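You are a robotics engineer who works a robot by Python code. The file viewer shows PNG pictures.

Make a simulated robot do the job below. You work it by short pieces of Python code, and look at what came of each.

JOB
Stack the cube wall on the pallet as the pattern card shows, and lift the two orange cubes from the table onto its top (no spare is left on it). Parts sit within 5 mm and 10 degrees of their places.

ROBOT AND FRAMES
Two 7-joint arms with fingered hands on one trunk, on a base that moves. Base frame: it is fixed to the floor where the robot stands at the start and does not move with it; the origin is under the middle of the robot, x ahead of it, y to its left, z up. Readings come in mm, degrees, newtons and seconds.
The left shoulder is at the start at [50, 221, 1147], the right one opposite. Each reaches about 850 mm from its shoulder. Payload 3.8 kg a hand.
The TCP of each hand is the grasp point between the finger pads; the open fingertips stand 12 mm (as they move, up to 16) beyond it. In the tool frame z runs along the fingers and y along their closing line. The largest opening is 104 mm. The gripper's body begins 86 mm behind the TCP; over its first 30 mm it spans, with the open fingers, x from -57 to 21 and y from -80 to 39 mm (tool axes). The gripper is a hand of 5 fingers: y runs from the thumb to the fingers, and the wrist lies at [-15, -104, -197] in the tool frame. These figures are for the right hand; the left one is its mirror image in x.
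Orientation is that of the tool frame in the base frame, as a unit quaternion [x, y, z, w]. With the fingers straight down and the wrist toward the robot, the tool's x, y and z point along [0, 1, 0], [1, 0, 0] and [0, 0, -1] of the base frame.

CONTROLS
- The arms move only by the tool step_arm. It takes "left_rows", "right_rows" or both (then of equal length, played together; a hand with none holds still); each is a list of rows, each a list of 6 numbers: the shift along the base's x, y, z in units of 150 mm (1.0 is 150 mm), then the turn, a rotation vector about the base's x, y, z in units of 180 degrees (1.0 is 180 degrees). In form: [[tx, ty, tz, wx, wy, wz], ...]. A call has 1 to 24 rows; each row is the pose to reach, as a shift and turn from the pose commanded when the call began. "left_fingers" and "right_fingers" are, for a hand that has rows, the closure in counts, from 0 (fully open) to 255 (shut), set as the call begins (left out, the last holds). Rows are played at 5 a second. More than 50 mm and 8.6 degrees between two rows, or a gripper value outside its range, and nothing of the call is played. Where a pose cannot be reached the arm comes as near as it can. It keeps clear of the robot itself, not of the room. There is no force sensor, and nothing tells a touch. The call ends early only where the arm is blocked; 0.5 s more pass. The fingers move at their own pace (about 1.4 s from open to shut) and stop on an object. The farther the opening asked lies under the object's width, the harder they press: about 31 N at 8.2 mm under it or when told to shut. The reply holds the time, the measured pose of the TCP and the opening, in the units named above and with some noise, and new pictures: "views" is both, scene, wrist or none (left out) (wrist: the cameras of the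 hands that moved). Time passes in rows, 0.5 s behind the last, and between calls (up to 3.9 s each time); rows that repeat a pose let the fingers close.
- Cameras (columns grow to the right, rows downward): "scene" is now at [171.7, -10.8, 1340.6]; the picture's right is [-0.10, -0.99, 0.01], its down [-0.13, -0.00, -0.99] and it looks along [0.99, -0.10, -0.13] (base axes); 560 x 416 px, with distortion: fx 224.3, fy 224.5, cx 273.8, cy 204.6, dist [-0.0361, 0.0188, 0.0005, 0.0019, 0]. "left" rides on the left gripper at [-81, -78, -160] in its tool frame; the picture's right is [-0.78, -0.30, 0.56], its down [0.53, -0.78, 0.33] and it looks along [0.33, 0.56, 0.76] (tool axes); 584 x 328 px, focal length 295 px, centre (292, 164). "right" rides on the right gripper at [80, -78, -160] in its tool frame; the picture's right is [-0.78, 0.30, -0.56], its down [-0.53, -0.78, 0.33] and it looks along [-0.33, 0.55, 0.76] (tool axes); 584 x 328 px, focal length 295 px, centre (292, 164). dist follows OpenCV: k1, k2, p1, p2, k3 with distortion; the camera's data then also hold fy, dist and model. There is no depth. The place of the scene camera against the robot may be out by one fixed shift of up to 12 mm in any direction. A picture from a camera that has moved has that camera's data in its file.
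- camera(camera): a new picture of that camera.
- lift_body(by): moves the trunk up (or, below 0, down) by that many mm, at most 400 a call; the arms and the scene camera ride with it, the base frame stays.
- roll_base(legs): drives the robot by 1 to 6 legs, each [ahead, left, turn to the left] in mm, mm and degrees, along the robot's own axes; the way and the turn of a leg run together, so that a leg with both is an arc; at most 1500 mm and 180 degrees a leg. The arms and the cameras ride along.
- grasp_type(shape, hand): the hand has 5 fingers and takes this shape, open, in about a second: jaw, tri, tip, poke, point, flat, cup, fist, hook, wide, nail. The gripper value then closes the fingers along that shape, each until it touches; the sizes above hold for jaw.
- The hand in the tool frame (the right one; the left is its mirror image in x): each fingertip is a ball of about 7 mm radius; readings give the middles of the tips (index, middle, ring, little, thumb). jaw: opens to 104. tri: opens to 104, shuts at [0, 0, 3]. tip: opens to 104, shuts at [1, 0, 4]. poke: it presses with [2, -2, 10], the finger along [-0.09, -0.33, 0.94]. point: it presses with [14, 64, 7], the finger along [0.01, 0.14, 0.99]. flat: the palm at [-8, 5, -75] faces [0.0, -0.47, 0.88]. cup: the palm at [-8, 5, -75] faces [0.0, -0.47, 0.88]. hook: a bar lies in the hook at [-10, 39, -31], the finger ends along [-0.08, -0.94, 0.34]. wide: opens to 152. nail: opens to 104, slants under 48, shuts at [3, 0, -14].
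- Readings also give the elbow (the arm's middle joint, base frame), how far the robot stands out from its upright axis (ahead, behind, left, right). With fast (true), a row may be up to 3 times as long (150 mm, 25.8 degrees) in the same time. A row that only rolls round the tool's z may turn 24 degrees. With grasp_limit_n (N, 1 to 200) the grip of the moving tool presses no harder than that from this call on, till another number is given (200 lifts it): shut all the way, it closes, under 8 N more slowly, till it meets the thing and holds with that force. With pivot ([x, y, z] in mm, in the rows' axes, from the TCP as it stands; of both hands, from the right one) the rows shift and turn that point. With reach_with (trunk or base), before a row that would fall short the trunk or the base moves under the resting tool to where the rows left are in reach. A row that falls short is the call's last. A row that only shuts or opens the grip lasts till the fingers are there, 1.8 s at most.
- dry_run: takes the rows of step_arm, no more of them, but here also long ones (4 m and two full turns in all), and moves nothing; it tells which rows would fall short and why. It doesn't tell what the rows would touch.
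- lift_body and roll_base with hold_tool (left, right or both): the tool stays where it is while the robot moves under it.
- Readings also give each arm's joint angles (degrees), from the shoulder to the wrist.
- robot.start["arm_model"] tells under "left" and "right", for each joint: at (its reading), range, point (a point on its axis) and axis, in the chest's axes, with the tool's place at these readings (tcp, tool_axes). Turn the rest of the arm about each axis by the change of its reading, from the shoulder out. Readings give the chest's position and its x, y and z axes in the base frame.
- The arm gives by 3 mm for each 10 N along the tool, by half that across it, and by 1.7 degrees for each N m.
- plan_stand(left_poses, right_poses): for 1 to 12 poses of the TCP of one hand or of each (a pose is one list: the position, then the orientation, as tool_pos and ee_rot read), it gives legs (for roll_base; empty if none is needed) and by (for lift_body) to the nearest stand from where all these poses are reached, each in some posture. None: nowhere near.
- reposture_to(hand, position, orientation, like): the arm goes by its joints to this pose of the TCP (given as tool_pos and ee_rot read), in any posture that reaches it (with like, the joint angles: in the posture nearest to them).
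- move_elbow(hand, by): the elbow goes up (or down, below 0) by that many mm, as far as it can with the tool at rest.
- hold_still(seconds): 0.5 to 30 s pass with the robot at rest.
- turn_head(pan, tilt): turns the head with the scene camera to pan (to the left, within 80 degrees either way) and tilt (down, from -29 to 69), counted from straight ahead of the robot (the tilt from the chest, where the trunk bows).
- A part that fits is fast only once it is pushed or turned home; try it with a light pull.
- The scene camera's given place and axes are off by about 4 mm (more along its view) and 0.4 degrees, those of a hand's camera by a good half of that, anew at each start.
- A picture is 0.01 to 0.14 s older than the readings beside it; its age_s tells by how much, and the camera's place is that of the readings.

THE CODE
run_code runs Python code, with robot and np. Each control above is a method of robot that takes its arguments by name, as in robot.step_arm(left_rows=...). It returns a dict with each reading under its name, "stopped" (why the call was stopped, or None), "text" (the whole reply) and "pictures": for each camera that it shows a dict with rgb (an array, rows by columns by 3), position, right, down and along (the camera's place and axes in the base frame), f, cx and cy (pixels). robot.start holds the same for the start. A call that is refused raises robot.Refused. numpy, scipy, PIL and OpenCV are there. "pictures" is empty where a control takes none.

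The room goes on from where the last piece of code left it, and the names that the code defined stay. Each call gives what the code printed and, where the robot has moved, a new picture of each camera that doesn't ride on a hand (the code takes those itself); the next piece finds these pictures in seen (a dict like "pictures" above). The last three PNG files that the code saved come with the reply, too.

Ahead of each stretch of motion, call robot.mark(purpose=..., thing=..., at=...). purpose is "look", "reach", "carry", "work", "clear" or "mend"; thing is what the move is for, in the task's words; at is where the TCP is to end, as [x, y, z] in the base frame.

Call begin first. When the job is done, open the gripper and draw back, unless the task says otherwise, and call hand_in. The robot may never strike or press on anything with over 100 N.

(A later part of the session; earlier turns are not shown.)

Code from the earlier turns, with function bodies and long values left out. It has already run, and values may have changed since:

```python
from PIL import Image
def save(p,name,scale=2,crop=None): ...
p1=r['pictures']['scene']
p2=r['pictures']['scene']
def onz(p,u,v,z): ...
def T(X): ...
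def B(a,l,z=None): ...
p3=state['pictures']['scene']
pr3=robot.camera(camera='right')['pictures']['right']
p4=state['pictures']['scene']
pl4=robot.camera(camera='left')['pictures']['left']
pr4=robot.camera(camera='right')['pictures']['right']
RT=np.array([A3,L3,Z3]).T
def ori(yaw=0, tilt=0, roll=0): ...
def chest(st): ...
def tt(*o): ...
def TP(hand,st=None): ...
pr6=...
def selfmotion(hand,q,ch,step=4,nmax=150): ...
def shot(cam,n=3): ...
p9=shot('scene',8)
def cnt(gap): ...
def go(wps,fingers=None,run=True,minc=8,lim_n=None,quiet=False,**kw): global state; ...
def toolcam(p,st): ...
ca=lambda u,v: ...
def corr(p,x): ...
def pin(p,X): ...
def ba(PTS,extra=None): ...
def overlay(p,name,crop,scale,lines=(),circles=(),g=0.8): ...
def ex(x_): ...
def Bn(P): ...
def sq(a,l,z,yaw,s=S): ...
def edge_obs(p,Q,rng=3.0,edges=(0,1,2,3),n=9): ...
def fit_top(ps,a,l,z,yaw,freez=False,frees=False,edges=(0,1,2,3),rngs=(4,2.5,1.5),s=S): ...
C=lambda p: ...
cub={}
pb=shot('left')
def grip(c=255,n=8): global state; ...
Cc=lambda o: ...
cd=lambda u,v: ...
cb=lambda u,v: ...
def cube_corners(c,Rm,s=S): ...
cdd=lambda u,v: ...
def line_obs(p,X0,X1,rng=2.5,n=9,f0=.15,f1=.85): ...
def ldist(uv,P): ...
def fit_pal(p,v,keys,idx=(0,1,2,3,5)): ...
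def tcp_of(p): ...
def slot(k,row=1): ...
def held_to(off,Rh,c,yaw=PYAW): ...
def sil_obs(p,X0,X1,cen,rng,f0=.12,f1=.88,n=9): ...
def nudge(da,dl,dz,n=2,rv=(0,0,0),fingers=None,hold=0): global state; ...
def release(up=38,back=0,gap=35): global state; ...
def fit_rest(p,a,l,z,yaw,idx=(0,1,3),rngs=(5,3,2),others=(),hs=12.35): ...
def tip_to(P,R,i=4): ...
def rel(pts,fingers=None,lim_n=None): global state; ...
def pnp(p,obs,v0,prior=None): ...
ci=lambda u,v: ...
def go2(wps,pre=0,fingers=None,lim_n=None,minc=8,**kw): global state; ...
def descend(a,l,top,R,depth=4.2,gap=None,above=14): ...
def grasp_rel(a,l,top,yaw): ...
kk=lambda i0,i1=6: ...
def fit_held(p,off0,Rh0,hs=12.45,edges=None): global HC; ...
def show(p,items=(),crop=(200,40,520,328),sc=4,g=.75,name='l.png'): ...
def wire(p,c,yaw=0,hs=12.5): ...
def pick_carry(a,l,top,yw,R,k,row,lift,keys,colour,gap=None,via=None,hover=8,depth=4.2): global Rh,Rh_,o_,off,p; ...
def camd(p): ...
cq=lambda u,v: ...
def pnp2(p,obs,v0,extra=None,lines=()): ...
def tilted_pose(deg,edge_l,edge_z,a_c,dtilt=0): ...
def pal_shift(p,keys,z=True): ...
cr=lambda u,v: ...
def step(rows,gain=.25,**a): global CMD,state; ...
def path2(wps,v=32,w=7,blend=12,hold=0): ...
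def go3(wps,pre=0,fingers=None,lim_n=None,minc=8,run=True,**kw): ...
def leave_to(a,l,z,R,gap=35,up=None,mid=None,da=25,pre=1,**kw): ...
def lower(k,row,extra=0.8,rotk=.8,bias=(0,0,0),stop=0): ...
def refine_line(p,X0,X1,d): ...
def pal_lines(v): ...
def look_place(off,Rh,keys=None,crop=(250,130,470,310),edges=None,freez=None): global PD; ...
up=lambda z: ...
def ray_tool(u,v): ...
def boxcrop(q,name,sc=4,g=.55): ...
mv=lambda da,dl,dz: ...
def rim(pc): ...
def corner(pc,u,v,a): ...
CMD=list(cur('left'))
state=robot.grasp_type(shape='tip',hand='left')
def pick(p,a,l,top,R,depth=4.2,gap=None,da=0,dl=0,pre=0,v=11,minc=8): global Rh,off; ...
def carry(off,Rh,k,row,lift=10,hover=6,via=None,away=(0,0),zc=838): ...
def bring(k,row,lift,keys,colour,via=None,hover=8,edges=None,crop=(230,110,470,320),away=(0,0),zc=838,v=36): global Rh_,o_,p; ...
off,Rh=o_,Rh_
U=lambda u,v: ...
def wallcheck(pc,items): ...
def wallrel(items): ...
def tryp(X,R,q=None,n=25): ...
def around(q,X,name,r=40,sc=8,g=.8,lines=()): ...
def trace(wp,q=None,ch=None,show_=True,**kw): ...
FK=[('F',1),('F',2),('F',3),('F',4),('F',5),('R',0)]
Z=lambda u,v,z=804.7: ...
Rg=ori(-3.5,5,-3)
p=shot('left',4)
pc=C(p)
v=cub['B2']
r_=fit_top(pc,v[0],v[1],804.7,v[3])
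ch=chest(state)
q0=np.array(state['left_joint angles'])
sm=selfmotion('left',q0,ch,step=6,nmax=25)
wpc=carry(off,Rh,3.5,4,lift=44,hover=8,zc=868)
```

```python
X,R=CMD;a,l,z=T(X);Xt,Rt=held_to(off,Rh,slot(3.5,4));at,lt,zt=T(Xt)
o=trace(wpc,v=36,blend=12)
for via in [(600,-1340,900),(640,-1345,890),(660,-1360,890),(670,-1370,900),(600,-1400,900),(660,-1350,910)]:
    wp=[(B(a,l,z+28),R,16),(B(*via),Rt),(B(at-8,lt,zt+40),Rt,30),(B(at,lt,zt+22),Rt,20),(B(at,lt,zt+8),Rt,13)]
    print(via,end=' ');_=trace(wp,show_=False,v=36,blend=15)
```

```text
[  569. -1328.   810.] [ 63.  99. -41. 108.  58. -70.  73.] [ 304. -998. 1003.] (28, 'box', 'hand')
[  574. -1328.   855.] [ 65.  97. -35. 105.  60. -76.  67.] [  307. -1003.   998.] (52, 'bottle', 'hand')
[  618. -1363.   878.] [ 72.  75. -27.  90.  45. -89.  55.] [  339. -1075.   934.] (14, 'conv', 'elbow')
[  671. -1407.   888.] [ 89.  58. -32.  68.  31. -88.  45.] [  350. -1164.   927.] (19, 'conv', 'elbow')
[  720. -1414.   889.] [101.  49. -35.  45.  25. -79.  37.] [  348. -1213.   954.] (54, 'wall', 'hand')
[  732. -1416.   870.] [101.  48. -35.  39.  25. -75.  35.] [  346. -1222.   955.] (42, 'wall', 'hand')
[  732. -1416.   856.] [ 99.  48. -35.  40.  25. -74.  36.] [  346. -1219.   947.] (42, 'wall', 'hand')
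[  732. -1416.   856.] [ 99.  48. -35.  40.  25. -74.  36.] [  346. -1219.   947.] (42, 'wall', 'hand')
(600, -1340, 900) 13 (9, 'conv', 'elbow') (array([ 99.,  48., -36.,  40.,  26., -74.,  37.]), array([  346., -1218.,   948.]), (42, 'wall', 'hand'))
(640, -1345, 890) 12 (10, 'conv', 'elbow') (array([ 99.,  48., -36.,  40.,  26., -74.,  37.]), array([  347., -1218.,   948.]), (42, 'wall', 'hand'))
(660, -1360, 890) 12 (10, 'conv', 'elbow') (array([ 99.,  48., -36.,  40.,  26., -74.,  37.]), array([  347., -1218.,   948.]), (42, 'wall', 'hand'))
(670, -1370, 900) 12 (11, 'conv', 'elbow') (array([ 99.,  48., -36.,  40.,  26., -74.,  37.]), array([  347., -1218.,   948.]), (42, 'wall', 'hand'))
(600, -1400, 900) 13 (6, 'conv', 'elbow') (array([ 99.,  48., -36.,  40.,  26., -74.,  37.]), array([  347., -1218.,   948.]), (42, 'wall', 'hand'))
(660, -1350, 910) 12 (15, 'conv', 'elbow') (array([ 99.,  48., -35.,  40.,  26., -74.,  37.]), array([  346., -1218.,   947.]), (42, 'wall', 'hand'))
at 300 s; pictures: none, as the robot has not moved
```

```python
wp=[(B(a,l,z+28),R,16),(B(645,-1350,914),Rt),(B(at-8,lt,zt+40),Rt,30),(B(at,lt,zt+22),Rt,20),(B(at,lt,zt+8),Rt,13)]
robot.mark(purpose='carry',thing='blue cube to its place in the wall',at=Xt.tolist())
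go3(wp,pre=2,fingers=255,lim_n=9,v=34,blend=20)
p,o_,Rh_=look_place(off,Rh,FK,crop=(230,70,530,328));print('to go',slot(3.5,4)+PD-HC[0])
wallrel([(4,3),(5,3),(5.5,2)])
```

```text
rows 15 clear [(15, 'conv', 'elbow'), (19, 'box', 'hand'), (24, 'head', 'hand')] lim 23 
stopped None | t 304.1 | TCP [  730.4 -1415.2   854.9] gap 21.2 | q [100.  49. -37.  41.  27. -74.  37.] elbow [  347. -1218.   948.] | base [ -188.3 -1185.1] -56.5 trunk [-74.0, 383.0]
   off cmd [-1.5  1.8  0.4] tips [0.5, 16.6, 4.2] [0.7, -18.6, 2.8]
held off [ 1.7 -0.4  8.3] centre [  731.8 -1414.6   846.9] rot [ 0.2 -0.9  0. ] res 0.11 [9, 9, 9, 9, 9]
cam TCP - reply [ 1.  -0.6  0.4] - cmd [-0.2  0.7  0.7]
pallet shift [-1.   1.2  0.4] 0.21
to go [-0.4 -1.3 -8.4]
(4, 3) [ 3.4 -0.8] 0.5 0.09 [[0, 9, 8, 0]]
(5, 3) [-0.5  0.7] 1.2 0.1 [[0, 0, 9, 9]]
(5.5, 2) [ 0.2 -2.4] -4.2 0.12 [[0, 9, 5, 0]]
at 304 s; pictures: scene, l.png
```

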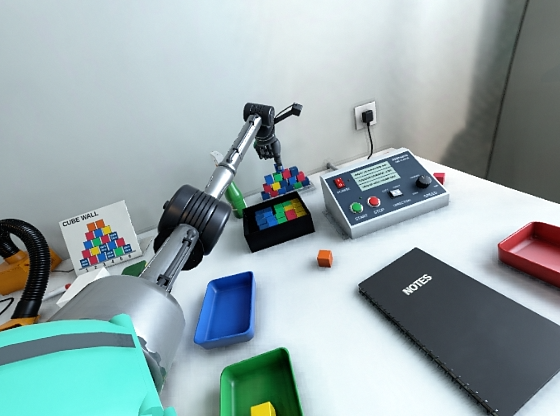

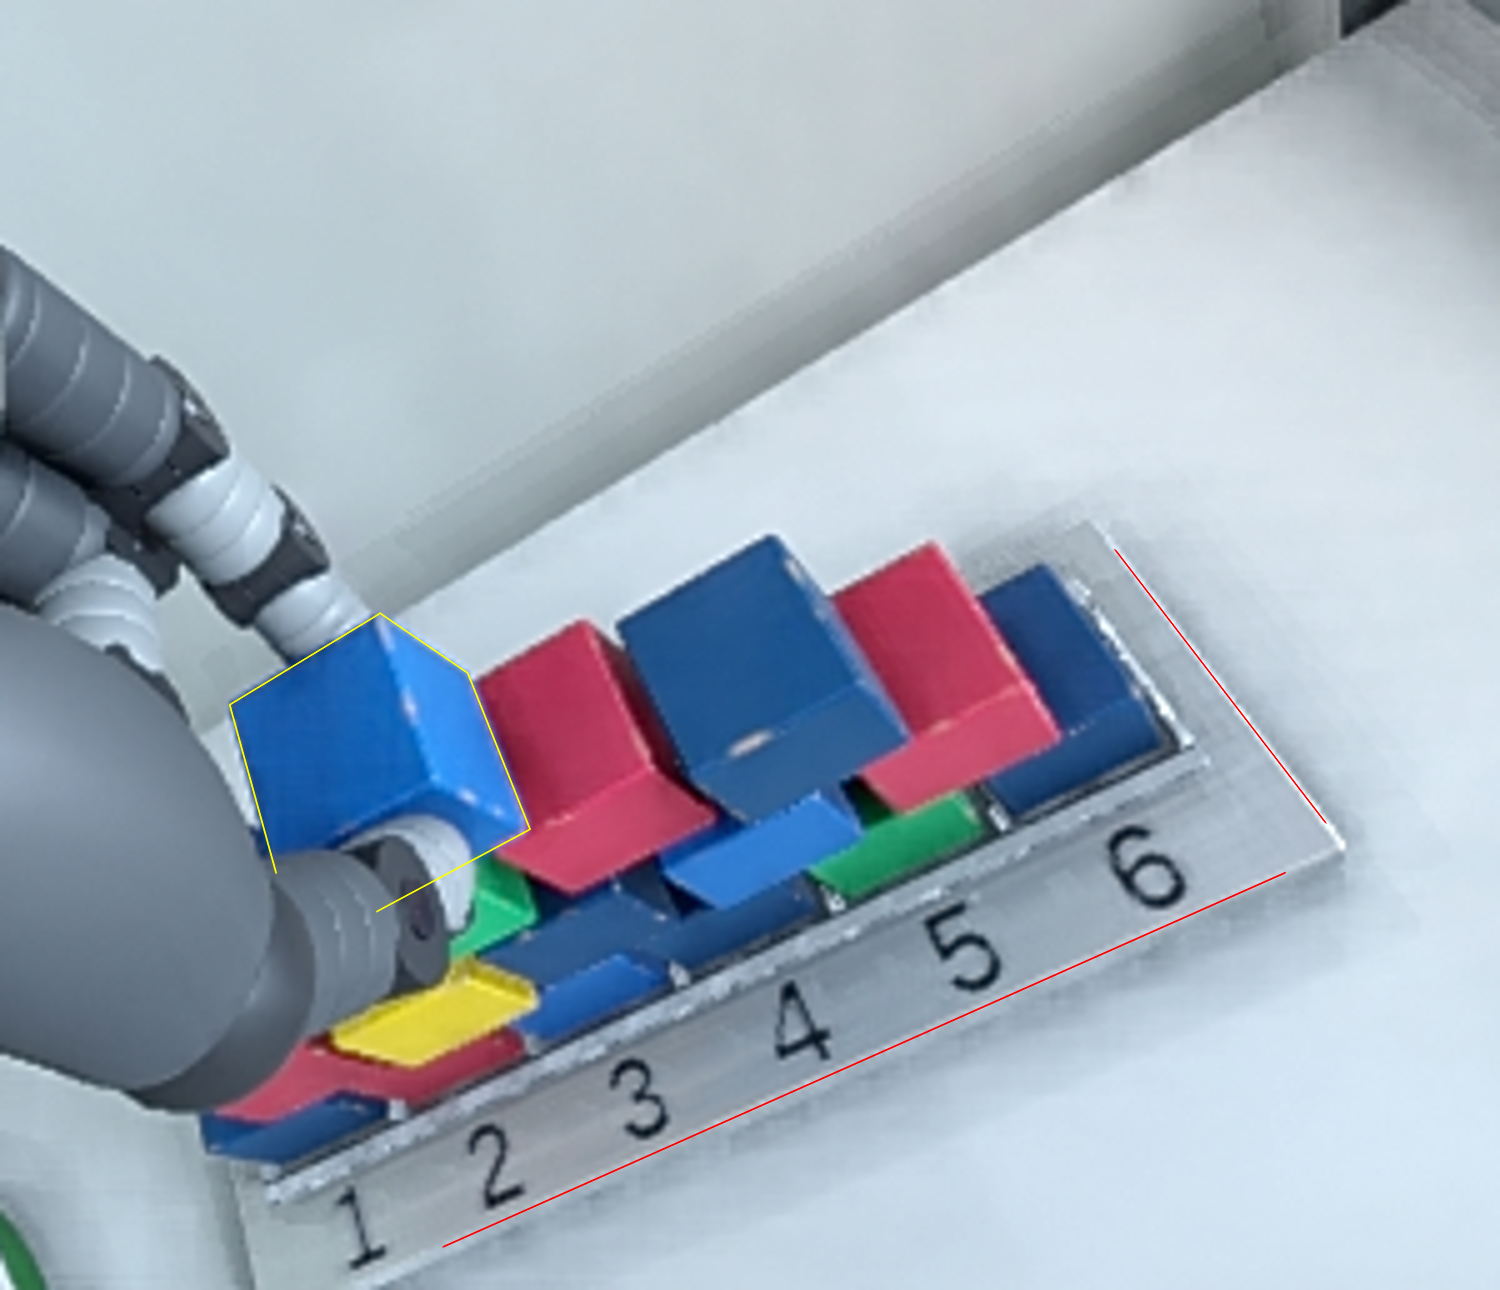

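```python
lower(3.5,4,extra=-.8,bias=(.2,-.2,0))
off,Rh=o_,Rh_
p,o_,Rh_=look_place(off,Rh,FK,crop=(230,70,530,328));print('to go',slot(3.5,4)+PD-HC[0])
RED=B(480,-1805,760);OR2=B(725,-1818,758);Y1=B(133,-1248,760);OR1=B(360,-1421,758)
for nm,X in (('red',RED),('or2',OR2),('y1',Y1),('or1',OR1)):
    print(nm,end=': ')
    for k,q in [(k,v) for k,v in globals().items() if isinstance(v,dict) and 'rgb' in v and 'position' in v and k not in('pc','q','pb_')]:
        uv=pin(q,[X])[0];dep=(X-q['position'])@np.array(q['along'])
        if dep>0 and 0<uv[0]<q['rgb'].shape[1] and 0<uv[1]<q['rgb'].shape[0]: print(k,uv.round(),round(float(dep)),end=' | ')
    print()
```

```text
correction [-0.2 -1.5 -8.4] [-0.2  0.7 -0.2]
stopped None | t 305.1 | TCP [  732.  -1417.2   849.3] gap 21.1 | q [100.  48. -37.  39.  27. -74.  37.] elbow [  346. -1222.   947.] | base [ -188.3 -1185.1] -56.5 trunk [-74.0, 383.0]
   off cmd [0.5 0.8 2.3] tips [0.5, 16.6, 4.2] [0.7, -18.6, 2.8]
held off [ 1.8 -0.3  7.7] centre [  732.6 -1416.4   841. ] rot [ 0.3 -0.5 -0.3] res 0.09 [9, 9, 9, 9, 9]
cam TCP - reply [ 0.3 -0.5 -0.5] - cmd [0.8 0.2 1.6]
pallet shift [-1.3  1.3  0.4] 0.2
to go [-1.6  0.6 -2.6]
red: pr [454.  47.] 1295 | p1 [421. 126.] 1543 | p2 [137. 148.] 1605 | p3 [459. 208.] 1110 | pr3 [481. 222.] 889 | p4 [355. 182.] 935 | pr4 [311.  91.] 652 | p9 [443. 178.] 595 | ps [443. 178.] 595 | pa [303.   0.] 495 | 
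or2: pr [438.   4.] 1376 | p1 [391. 117.] 1713 | p2 [102. 144.] 1595 | p3 [424. 187.] 1321 | pr3 [478. 162.] 1032 | p4 [337. 155.] 1123 | pr4 [338.  36.] 794 | p9 [389. 154.] 811 | ps [389. 154.] 811 | pa [204.  87.] 585 | pb [180.  69.] 539 | pc_ [180.  68.] 539 | ph [197.  64.] 584 | pi_ [195.  67.] 557 | pj [200.  64.] 580 | pk [157.  47.] 571 | pk2 [157.  47.] 571 | pk3 [170.  57.] 596 | pm [161.  80.] 566 | pW [147.  75.] 585 | p_before [136.  67.] 568 | p0_ [144.  61.] 564 | 
y1: pr [399.  94.] 871 | p1 [425. 168.] 1078 | p2 [155. 184.] 1152 | p3 [413. 276.] 712 | pr3 [311. 246.] 511 | p4 [212. 267.] 606 | pl4 [434. 296.] 358 | p5 [236.  84.] 558 | p8 [ 84. 177.] 277 | 
or1: pr [411.  46.] 1039 | p1 [403. 144.] 1303 | p2 [126. 168.] 1282 | p3 [409. 230.] 937 | pr3 [391. 190.] 696 | p4 [266. 208.] 799 | pl4 [457.  89.] 428 | p5 [303.  14.] 612 | pl6 [547. 179.] 271 | pl7 [522. 186.] 281 | p9 [325. 257.] 480 | ps [325. 257.] 480 | pa [575.  92.] 219 | ph [557.  25.] 212 | pj [570.  28.] 208 | pk3 [476.  24.] 247 | pm [493.  79.] 217 | pW [432.  82.] 245 | p_before [422.  54.] 218 | p0_ [449.  37.] 215 |
at 305 s; pictures: scene, l.png
```

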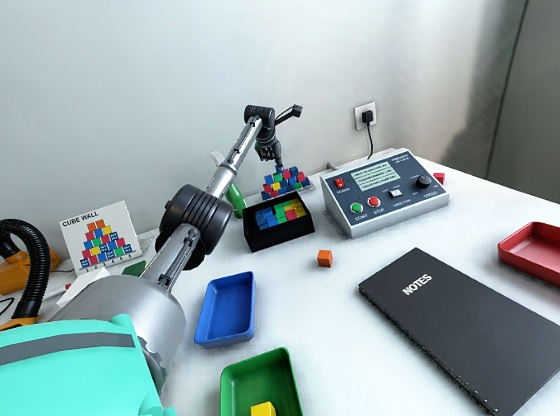

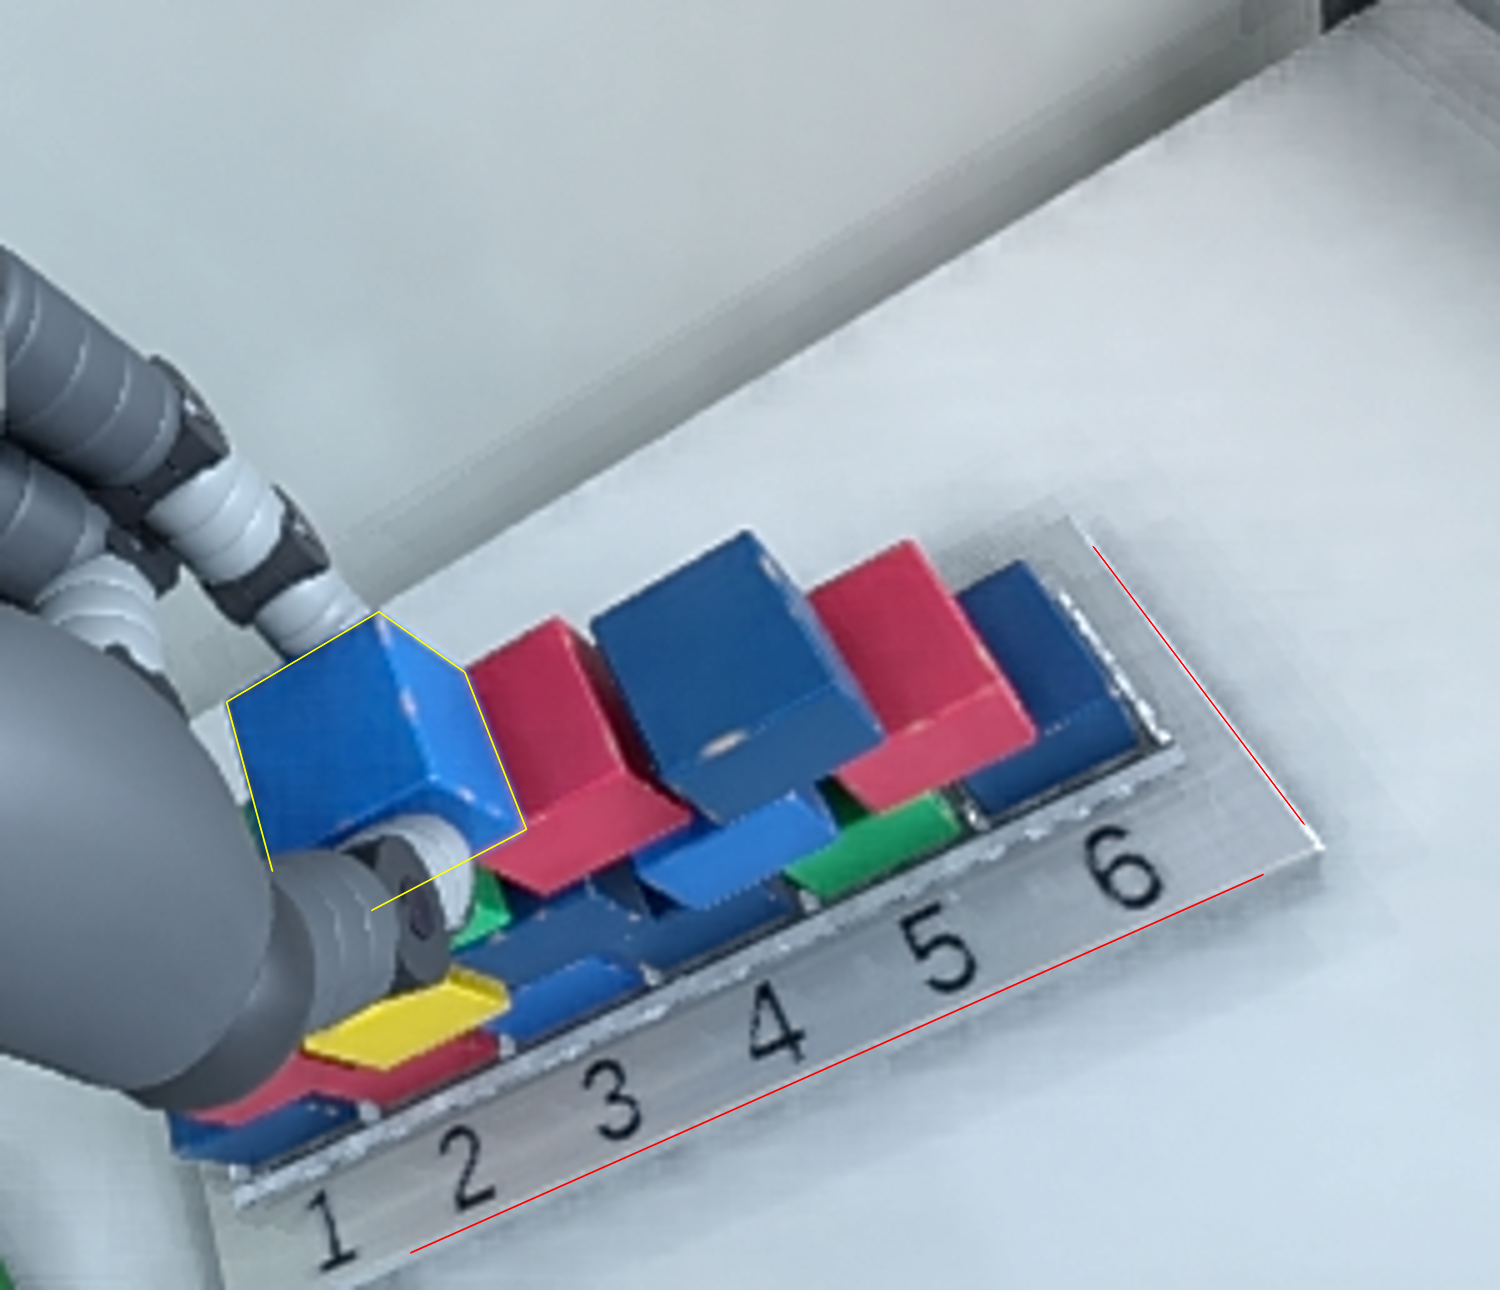

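```python
step([mv(-.3,0,2.5),mv(-2.3,-.6,2.8),mv(-2.5,-.7,1.4),mv(-2.5,-.7,.8)],gain=.1)
off,Rh=o_,Rh_
p,o_,Rh_=look_place(off,Rh,FK,crop=(230,70,530,328));print('to go',slot(3.5,4)+PD-HC[0])
def like(k,row):
    c=HC[0];cam=T(C(p)['position']);s=slot(k,row)+PD;c2=cam+(c-cam)*(s[2]-cam[2])/(c[2]-cam[2]);return (c2-s)[:2]
print('like for like',like(3.5,4))
around(pr4,RED,'a.png',r=60,sc=8);around(p9,RED,'b.png',r=40,sc=12)
```

```text
stopped None | t 306.0 | TCP [  729.2 -1419.    850.1] gap 21.2 | q [ 99.  48. -36.  41.  27. -74.  38.] elbow [  346. -1217.   947.] | base [ -188.3 -1185.1] -56.5 trunk [-74.0, 383.0]
   off cmd [ 0.2 -0.4  2.1] tips [0.5, 16.6, 4.2] [0.7, -18.6, 2.8]
held off [ 1.6 -0.2  7.4] centre [  730.  -1417.3   843.1] rot [ 0.5 -1.5 -0.3] res 0.12 [9, 9, 9, 9, 9]
cam TCP - reply [0.4 0.5 0.5] - cmd [0.6 0.2 2.3]
pallet shift [-1.2  1.2  0.9] 0.19
to go [ 1.1  1.4 -4.1]
like for like [1.1 0.3]
at 306 s; pictures: scene, l.png, a.png, b.png
```

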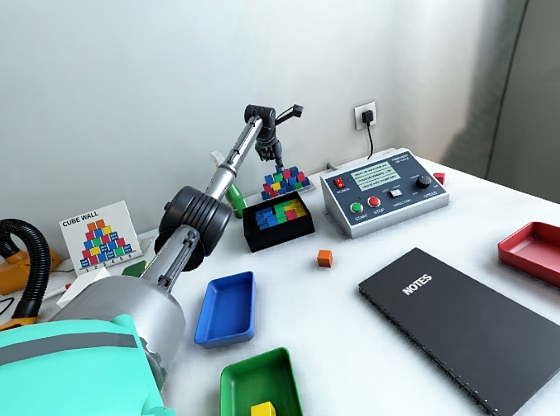

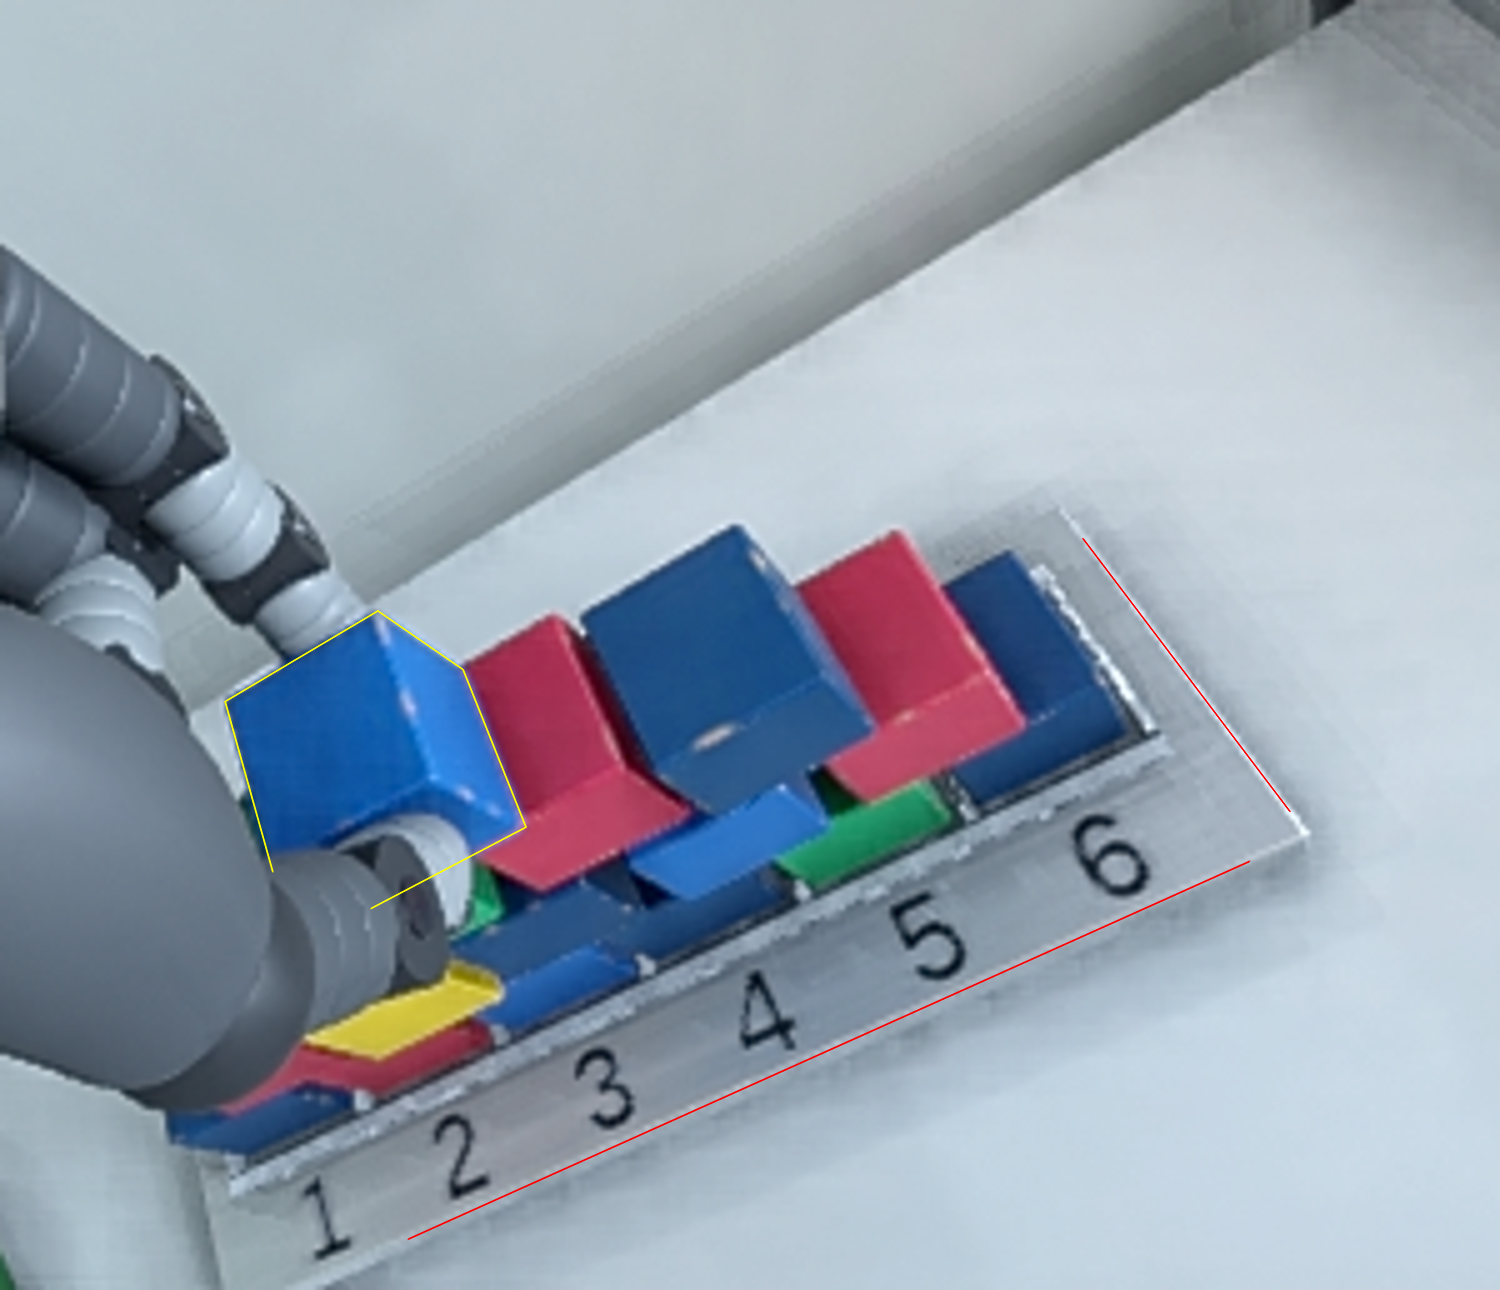

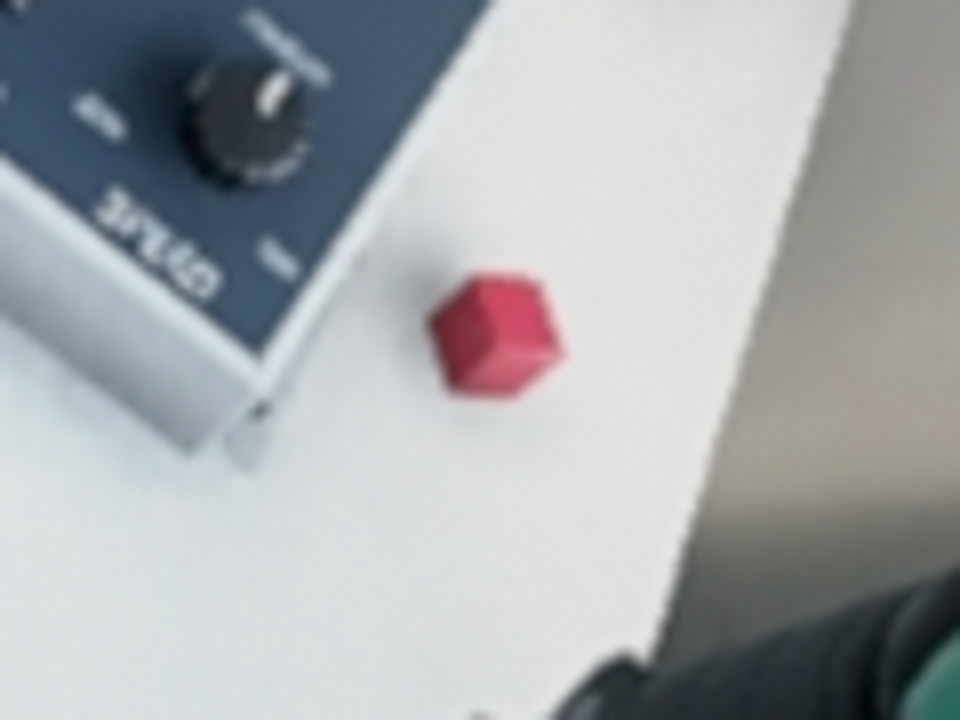

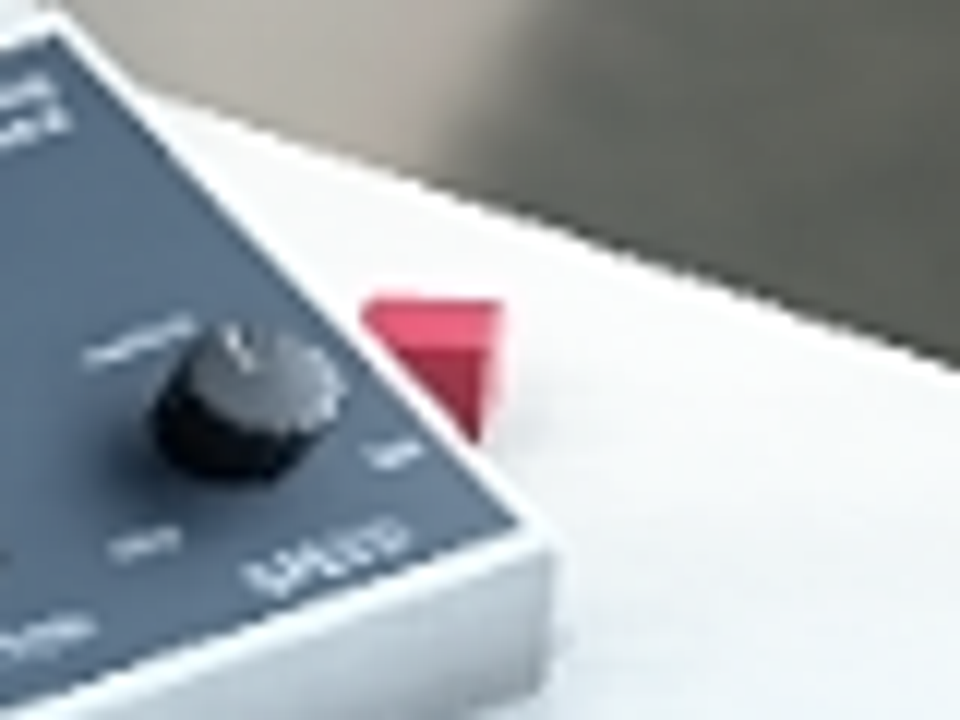

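```python
wallrel([(4,3),(5,3)])
c=(311-60,91-45)
cr=around(pr4,RED,'a.png',r=60,sc=8);cb=around(p9,RED,'b.png',r=40,sc=12)
cs=[T(onz(pr4,cr[0]+u/8-.5,cr[1]+v/8-.5,769.5)) for u,v in[(475,273),(540,275),(565,352),(497,347)]];print(np.round(cs,1))
print('tri',tt((pr4,cr[0]+520/8-.5,cr[1]+312/8-.5),(p9,cb[0]+437/12-.5,cb[1]+322/12-.5)))
cs=[T(onz(p9,cb[0]+u/12-.5,cb[1]+v/12-.5,769.5)) for u,v in[(365,300),(503,302),(493,345),(385,343)]];print(np.round(cs,1))
print('panel corner',tt((pr4,cr[0]+262/8-.5,cr[1]+385/8-.5),(p9,cb[0]+548/12-.5,cb[1]+532/12-.5)))
c1=around(pr4,OR2,'a.png',r=48,sc=10);c2=around(pb,OR2,'b.png',r=60,sc=8);c3=around(pl4,Y1,'c.png',r=60,sc=8);print(c1,c2,c3)
```

```text
(4, 3) [-0.4 -1.3] -0.2 0.02 [[0, 9, 1, 0]]
(5, 3) [-1.2  0.8] 1.1 0.13 [[1, 0, 9, 9]]
[[  493.8 -1786.6   769.5]
 [  511.2 -1804.6   769.5]
 [  492.3 -1820.2   769.5]
 [  475.7 -1800.8   769.5]]
tri (array([  485.3, -1800.9,   775.1]), [0.6, 0.6])
[[  510.  -1805.8   769.5]
 [  491.  -1823.2   769.5]
 [  476.9 -1807.6   769.5]
 [  491.2 -1794.2   769.5]]
panel corner (array([  396. , -1743.5,   782.1]), [0.7, 0.7])
(289, 0, 385, 72) (119, 23, 239, 113) (373, 251, 493, 341)
at 306 s; pictures: a.png, b.png, c.png
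```

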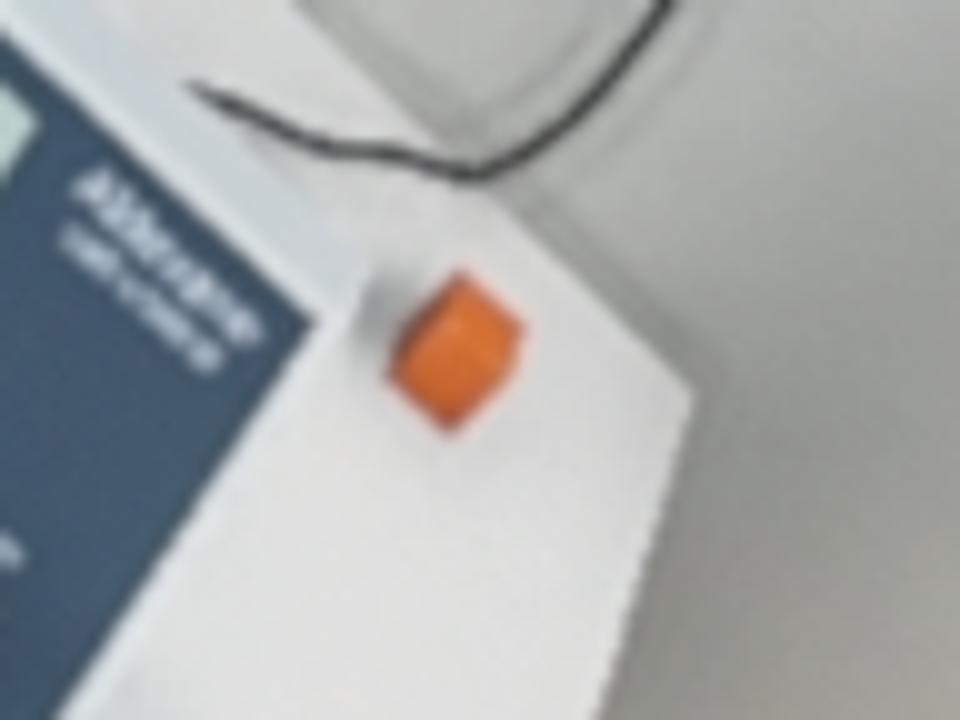

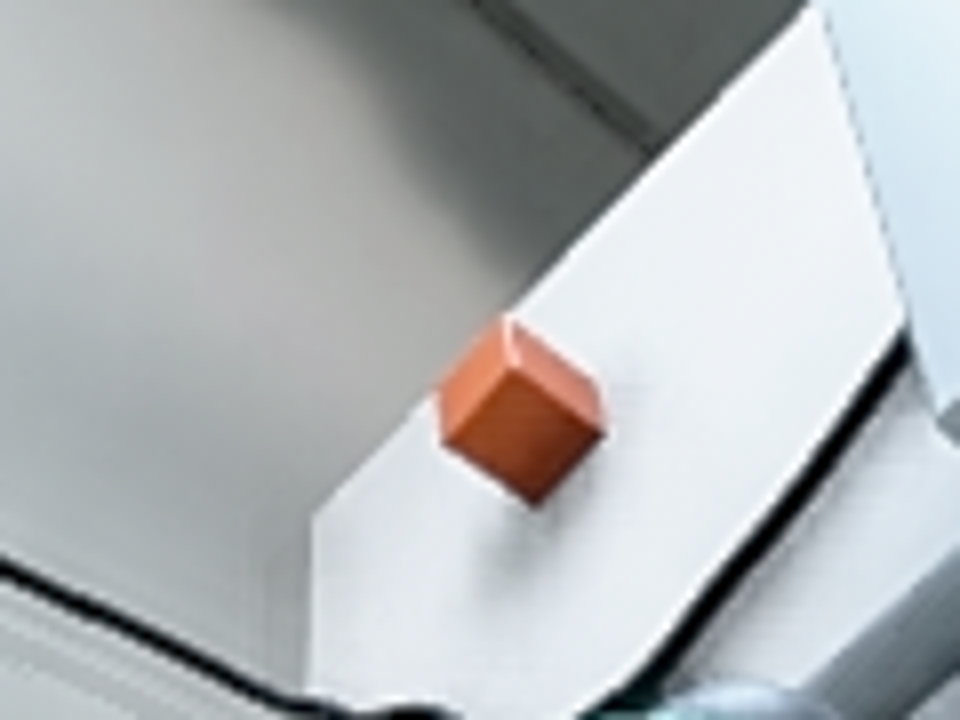

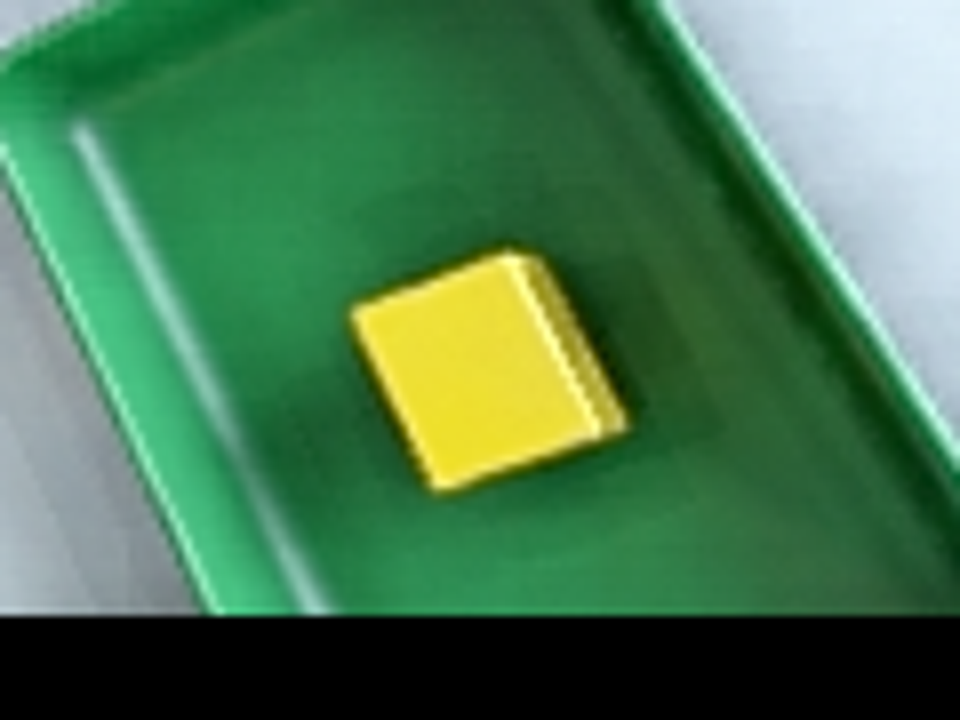

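```python
print(state['text'])
print('right elbow',T(state['right_elbow']),'right TCP',TP('right'))
prn=shot('right',2)
im=Image.new('RGB',(1120,832))
for i,q in enumerate([p1,p2,p3,p4]): im.paste(Image.fromarray(q['rgb']),((i%2)*560,(i//2)*416))
im.resize((1680,1248),Image.LANCZOS).save('a.png')
im=Image.new('RGB',(1168,656))
for i,q in enumerate([pr3,pr4,pr6,prn]): im.paste(Image.fromarray(q['rgb']),((i%2)*584,(i//2)*328))
im.resize((1752,984),Image.LANCZOS).save('b.png')
print(T(prn['position']),np.array(prn['along'])@RT)
```

```text
clock: 306.0
left_tool_pos: [1716.6, -553.8, 850.1]
left_ee_rot: [0.484, 0.873, 0.021, 0.044]
left_finger_gap: 21.2
left_shape: tip
left_fingertips: [[0.5, 16.6, 4.2], [7.6, -2.6, -58.3], [24.6, -4.7, -65.8], [37.1, -6.0, -71.5], [0.7, -18.6, 2.8]]
left_joint angles: [98.8, 48.5, -36.4, 40.8, 27.0, -74.2, 37.5]
left_elbow: [1284.9, -588.1, 946.8]
right_tool_pos: [827.4, -1225.1, 514.9]
right_ee_rot: [0.828, 0.535, -0.089, -0.143]
right_finger_gap: 103.7
right_shape: jaw
right_fingertips: [[5.3, 58.6, 2.7], [-11.1, 58.4, 4.6], [-27.9, 59.1, -0.1], [-42.7, 56.8, -18.8], [-0.5, -58.8, 1.9]]
right_joint angles: [50.9, 108.6, -111.5, 139.9, -16.6, -32.3, 97.3]
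right_elbow: [674.0, -1340.2, 1023.1]
left joints allow a turn about the tool's z of: [40.0, -20.0]
trunk travel left (down, up): [-74.0, 383.0]
robot x, y, heading: [816.1, -846.3, -24.2]
stands out: [732.0, 359.0, 688.0, 577.0]
chest position: [886.6, -877.9, 982.9]
chest axes: [[0.8465, -0.3835, -0.3694], [0.4128, 0.9108, 0.0004], [0.3363, -0.1528, 0.9293]]
head pan, tilt: [47.9, 15.0]
right elbow [ -572.3 -1526.6  1023.1] right TCP [ -381.1 -1511.3   514.9]
[ -324.8 -1451.2   691.3] [-0.1 -0.4 -0.9]
at 306 s; pictures: a.png, b.png
```

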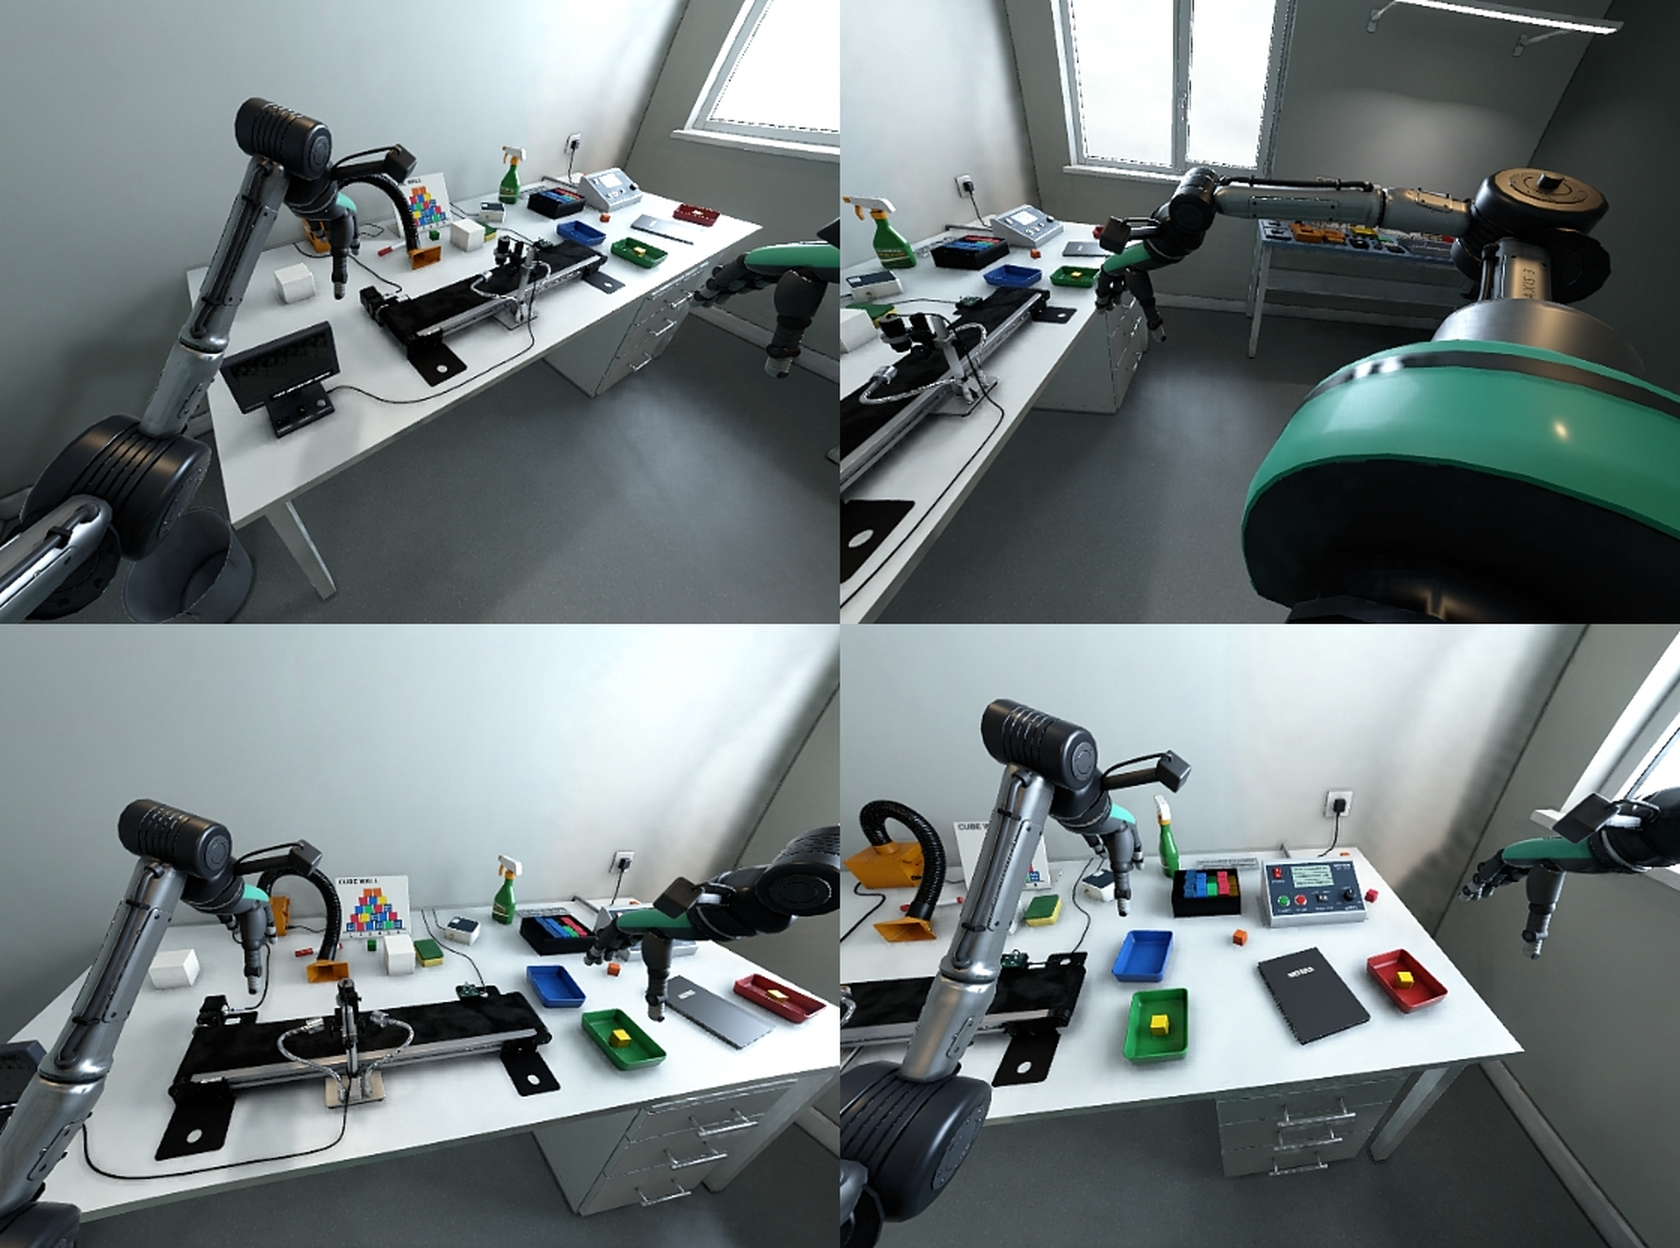

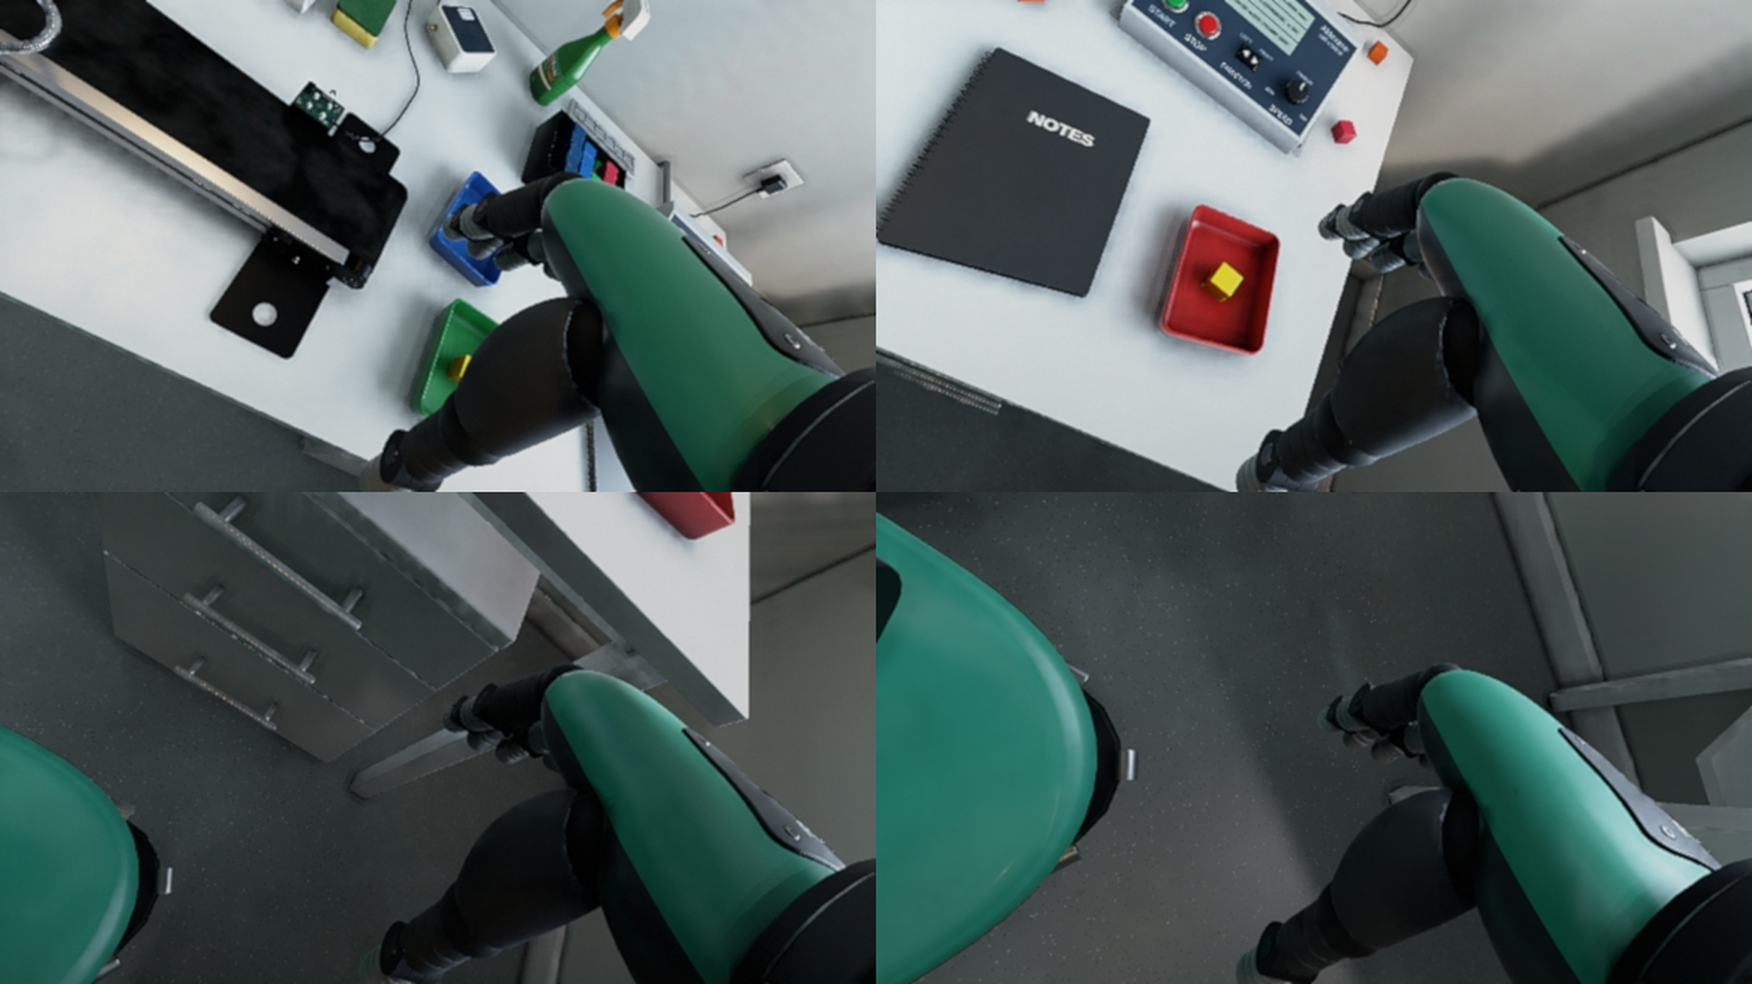

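```python
for nm in ('pb','pj','pk3','pm','pW'):
    q=C(globals()[nm]);best=None
    for y in(-30,0,30):
        r=fit_rest(q,727,-1818,757,y,rngs=(9,5,3,2))
        if best is None or r[1]<best[1]: best=r
    print(nm,best[:3])
print('or2 tri',tt((pr4,289+457/10-.5,352/10-.5),(C(pb),119+522/8-.5,23+412/8-.5)))
cs=[T(onz(C(pl4),373+u/8-.5,251+v/8-.5,772)) for u,v in[(350,312),(512,250),(600,438),(437,493)]];print(np.round(cs,1),np.mean(cs,0))
for i in range(4): e=cs[(i+1)%4]-cs[i];print(round(np.linalg.norm(e),1),round(np.degrees(np.arctan2(e[1],e[0])),1))
for nm in ('pW','pm','pk3','p_before'):
    q=C(globals()[nm]);best=None
    for y in(-30,0,30,45):
        r=fit_rest(q,360,-1421,757,y,rngs=(9,5,3,2))
        if best is None or r[1]<best[1]: best=r
    print('or1',nm,best[:3])
save(p2,'a.png',5,(220,90,440,260))
save(prn,'b.png',4,(380,0,584,328))
```

```text
pb (array([  717.3, -1791.8,   757. ,     9.9]), 0.2, [9, 9, 9, 9, 9, 9])
pj (array([  719.7, -1794.3,   757. ,     9.1]), 0.21, [9, 9, 9, 9, 9, 9])
pk3 (array([  716.2, -1791.4,   757. ,     9.6]), 0.19, [9, 9, 9, 9, 9, 9])
pm (array([  717.1, -1795.3,   757. ,    10.3]), 0.19, [9, 9, 9, 9, 9, 9])
pW (array([  716.6, -1796.5,   757. ,    10.1]), 0.2, [9, 9, 9, 9, 9, 9])
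or2 tri (array([  725.5, -1808.4,   751.6]), [2.0, 2.0])
[[  146.  -1232.6   772. ]
 [  145.  -1258.3   772. ]
 [  119.1 -1255.9   772. ]
 [  120.3 -1231.5   772. ]] [  132.6 -1244.6   772. ]
25.7 -92.3
26.0 174.6
24.4 87.2
25.8 -2.6
or1 pW (array([  365.2, -1415.5,   757. ,   -12. ]), 0.17, [5, 9, 1, 6, 2, 9])
or1 pm (array([  364.2, -1415. ,   757. ,   -33.2]), 0.12, [9, 9, 9, 9, 9, 9])
or1 pk3 (array([  363.2, -1412.3,   757. ,   -33.4]), 0.09, [9, 9, 9, 8, 9, 9])
or1 p_before (array([  362.6, -1413.1,   757. ,   -32.1]), 0.21, [9, 9, 9, 9, 9, 9])
at 306 s; pictures: a.png, b.png
```

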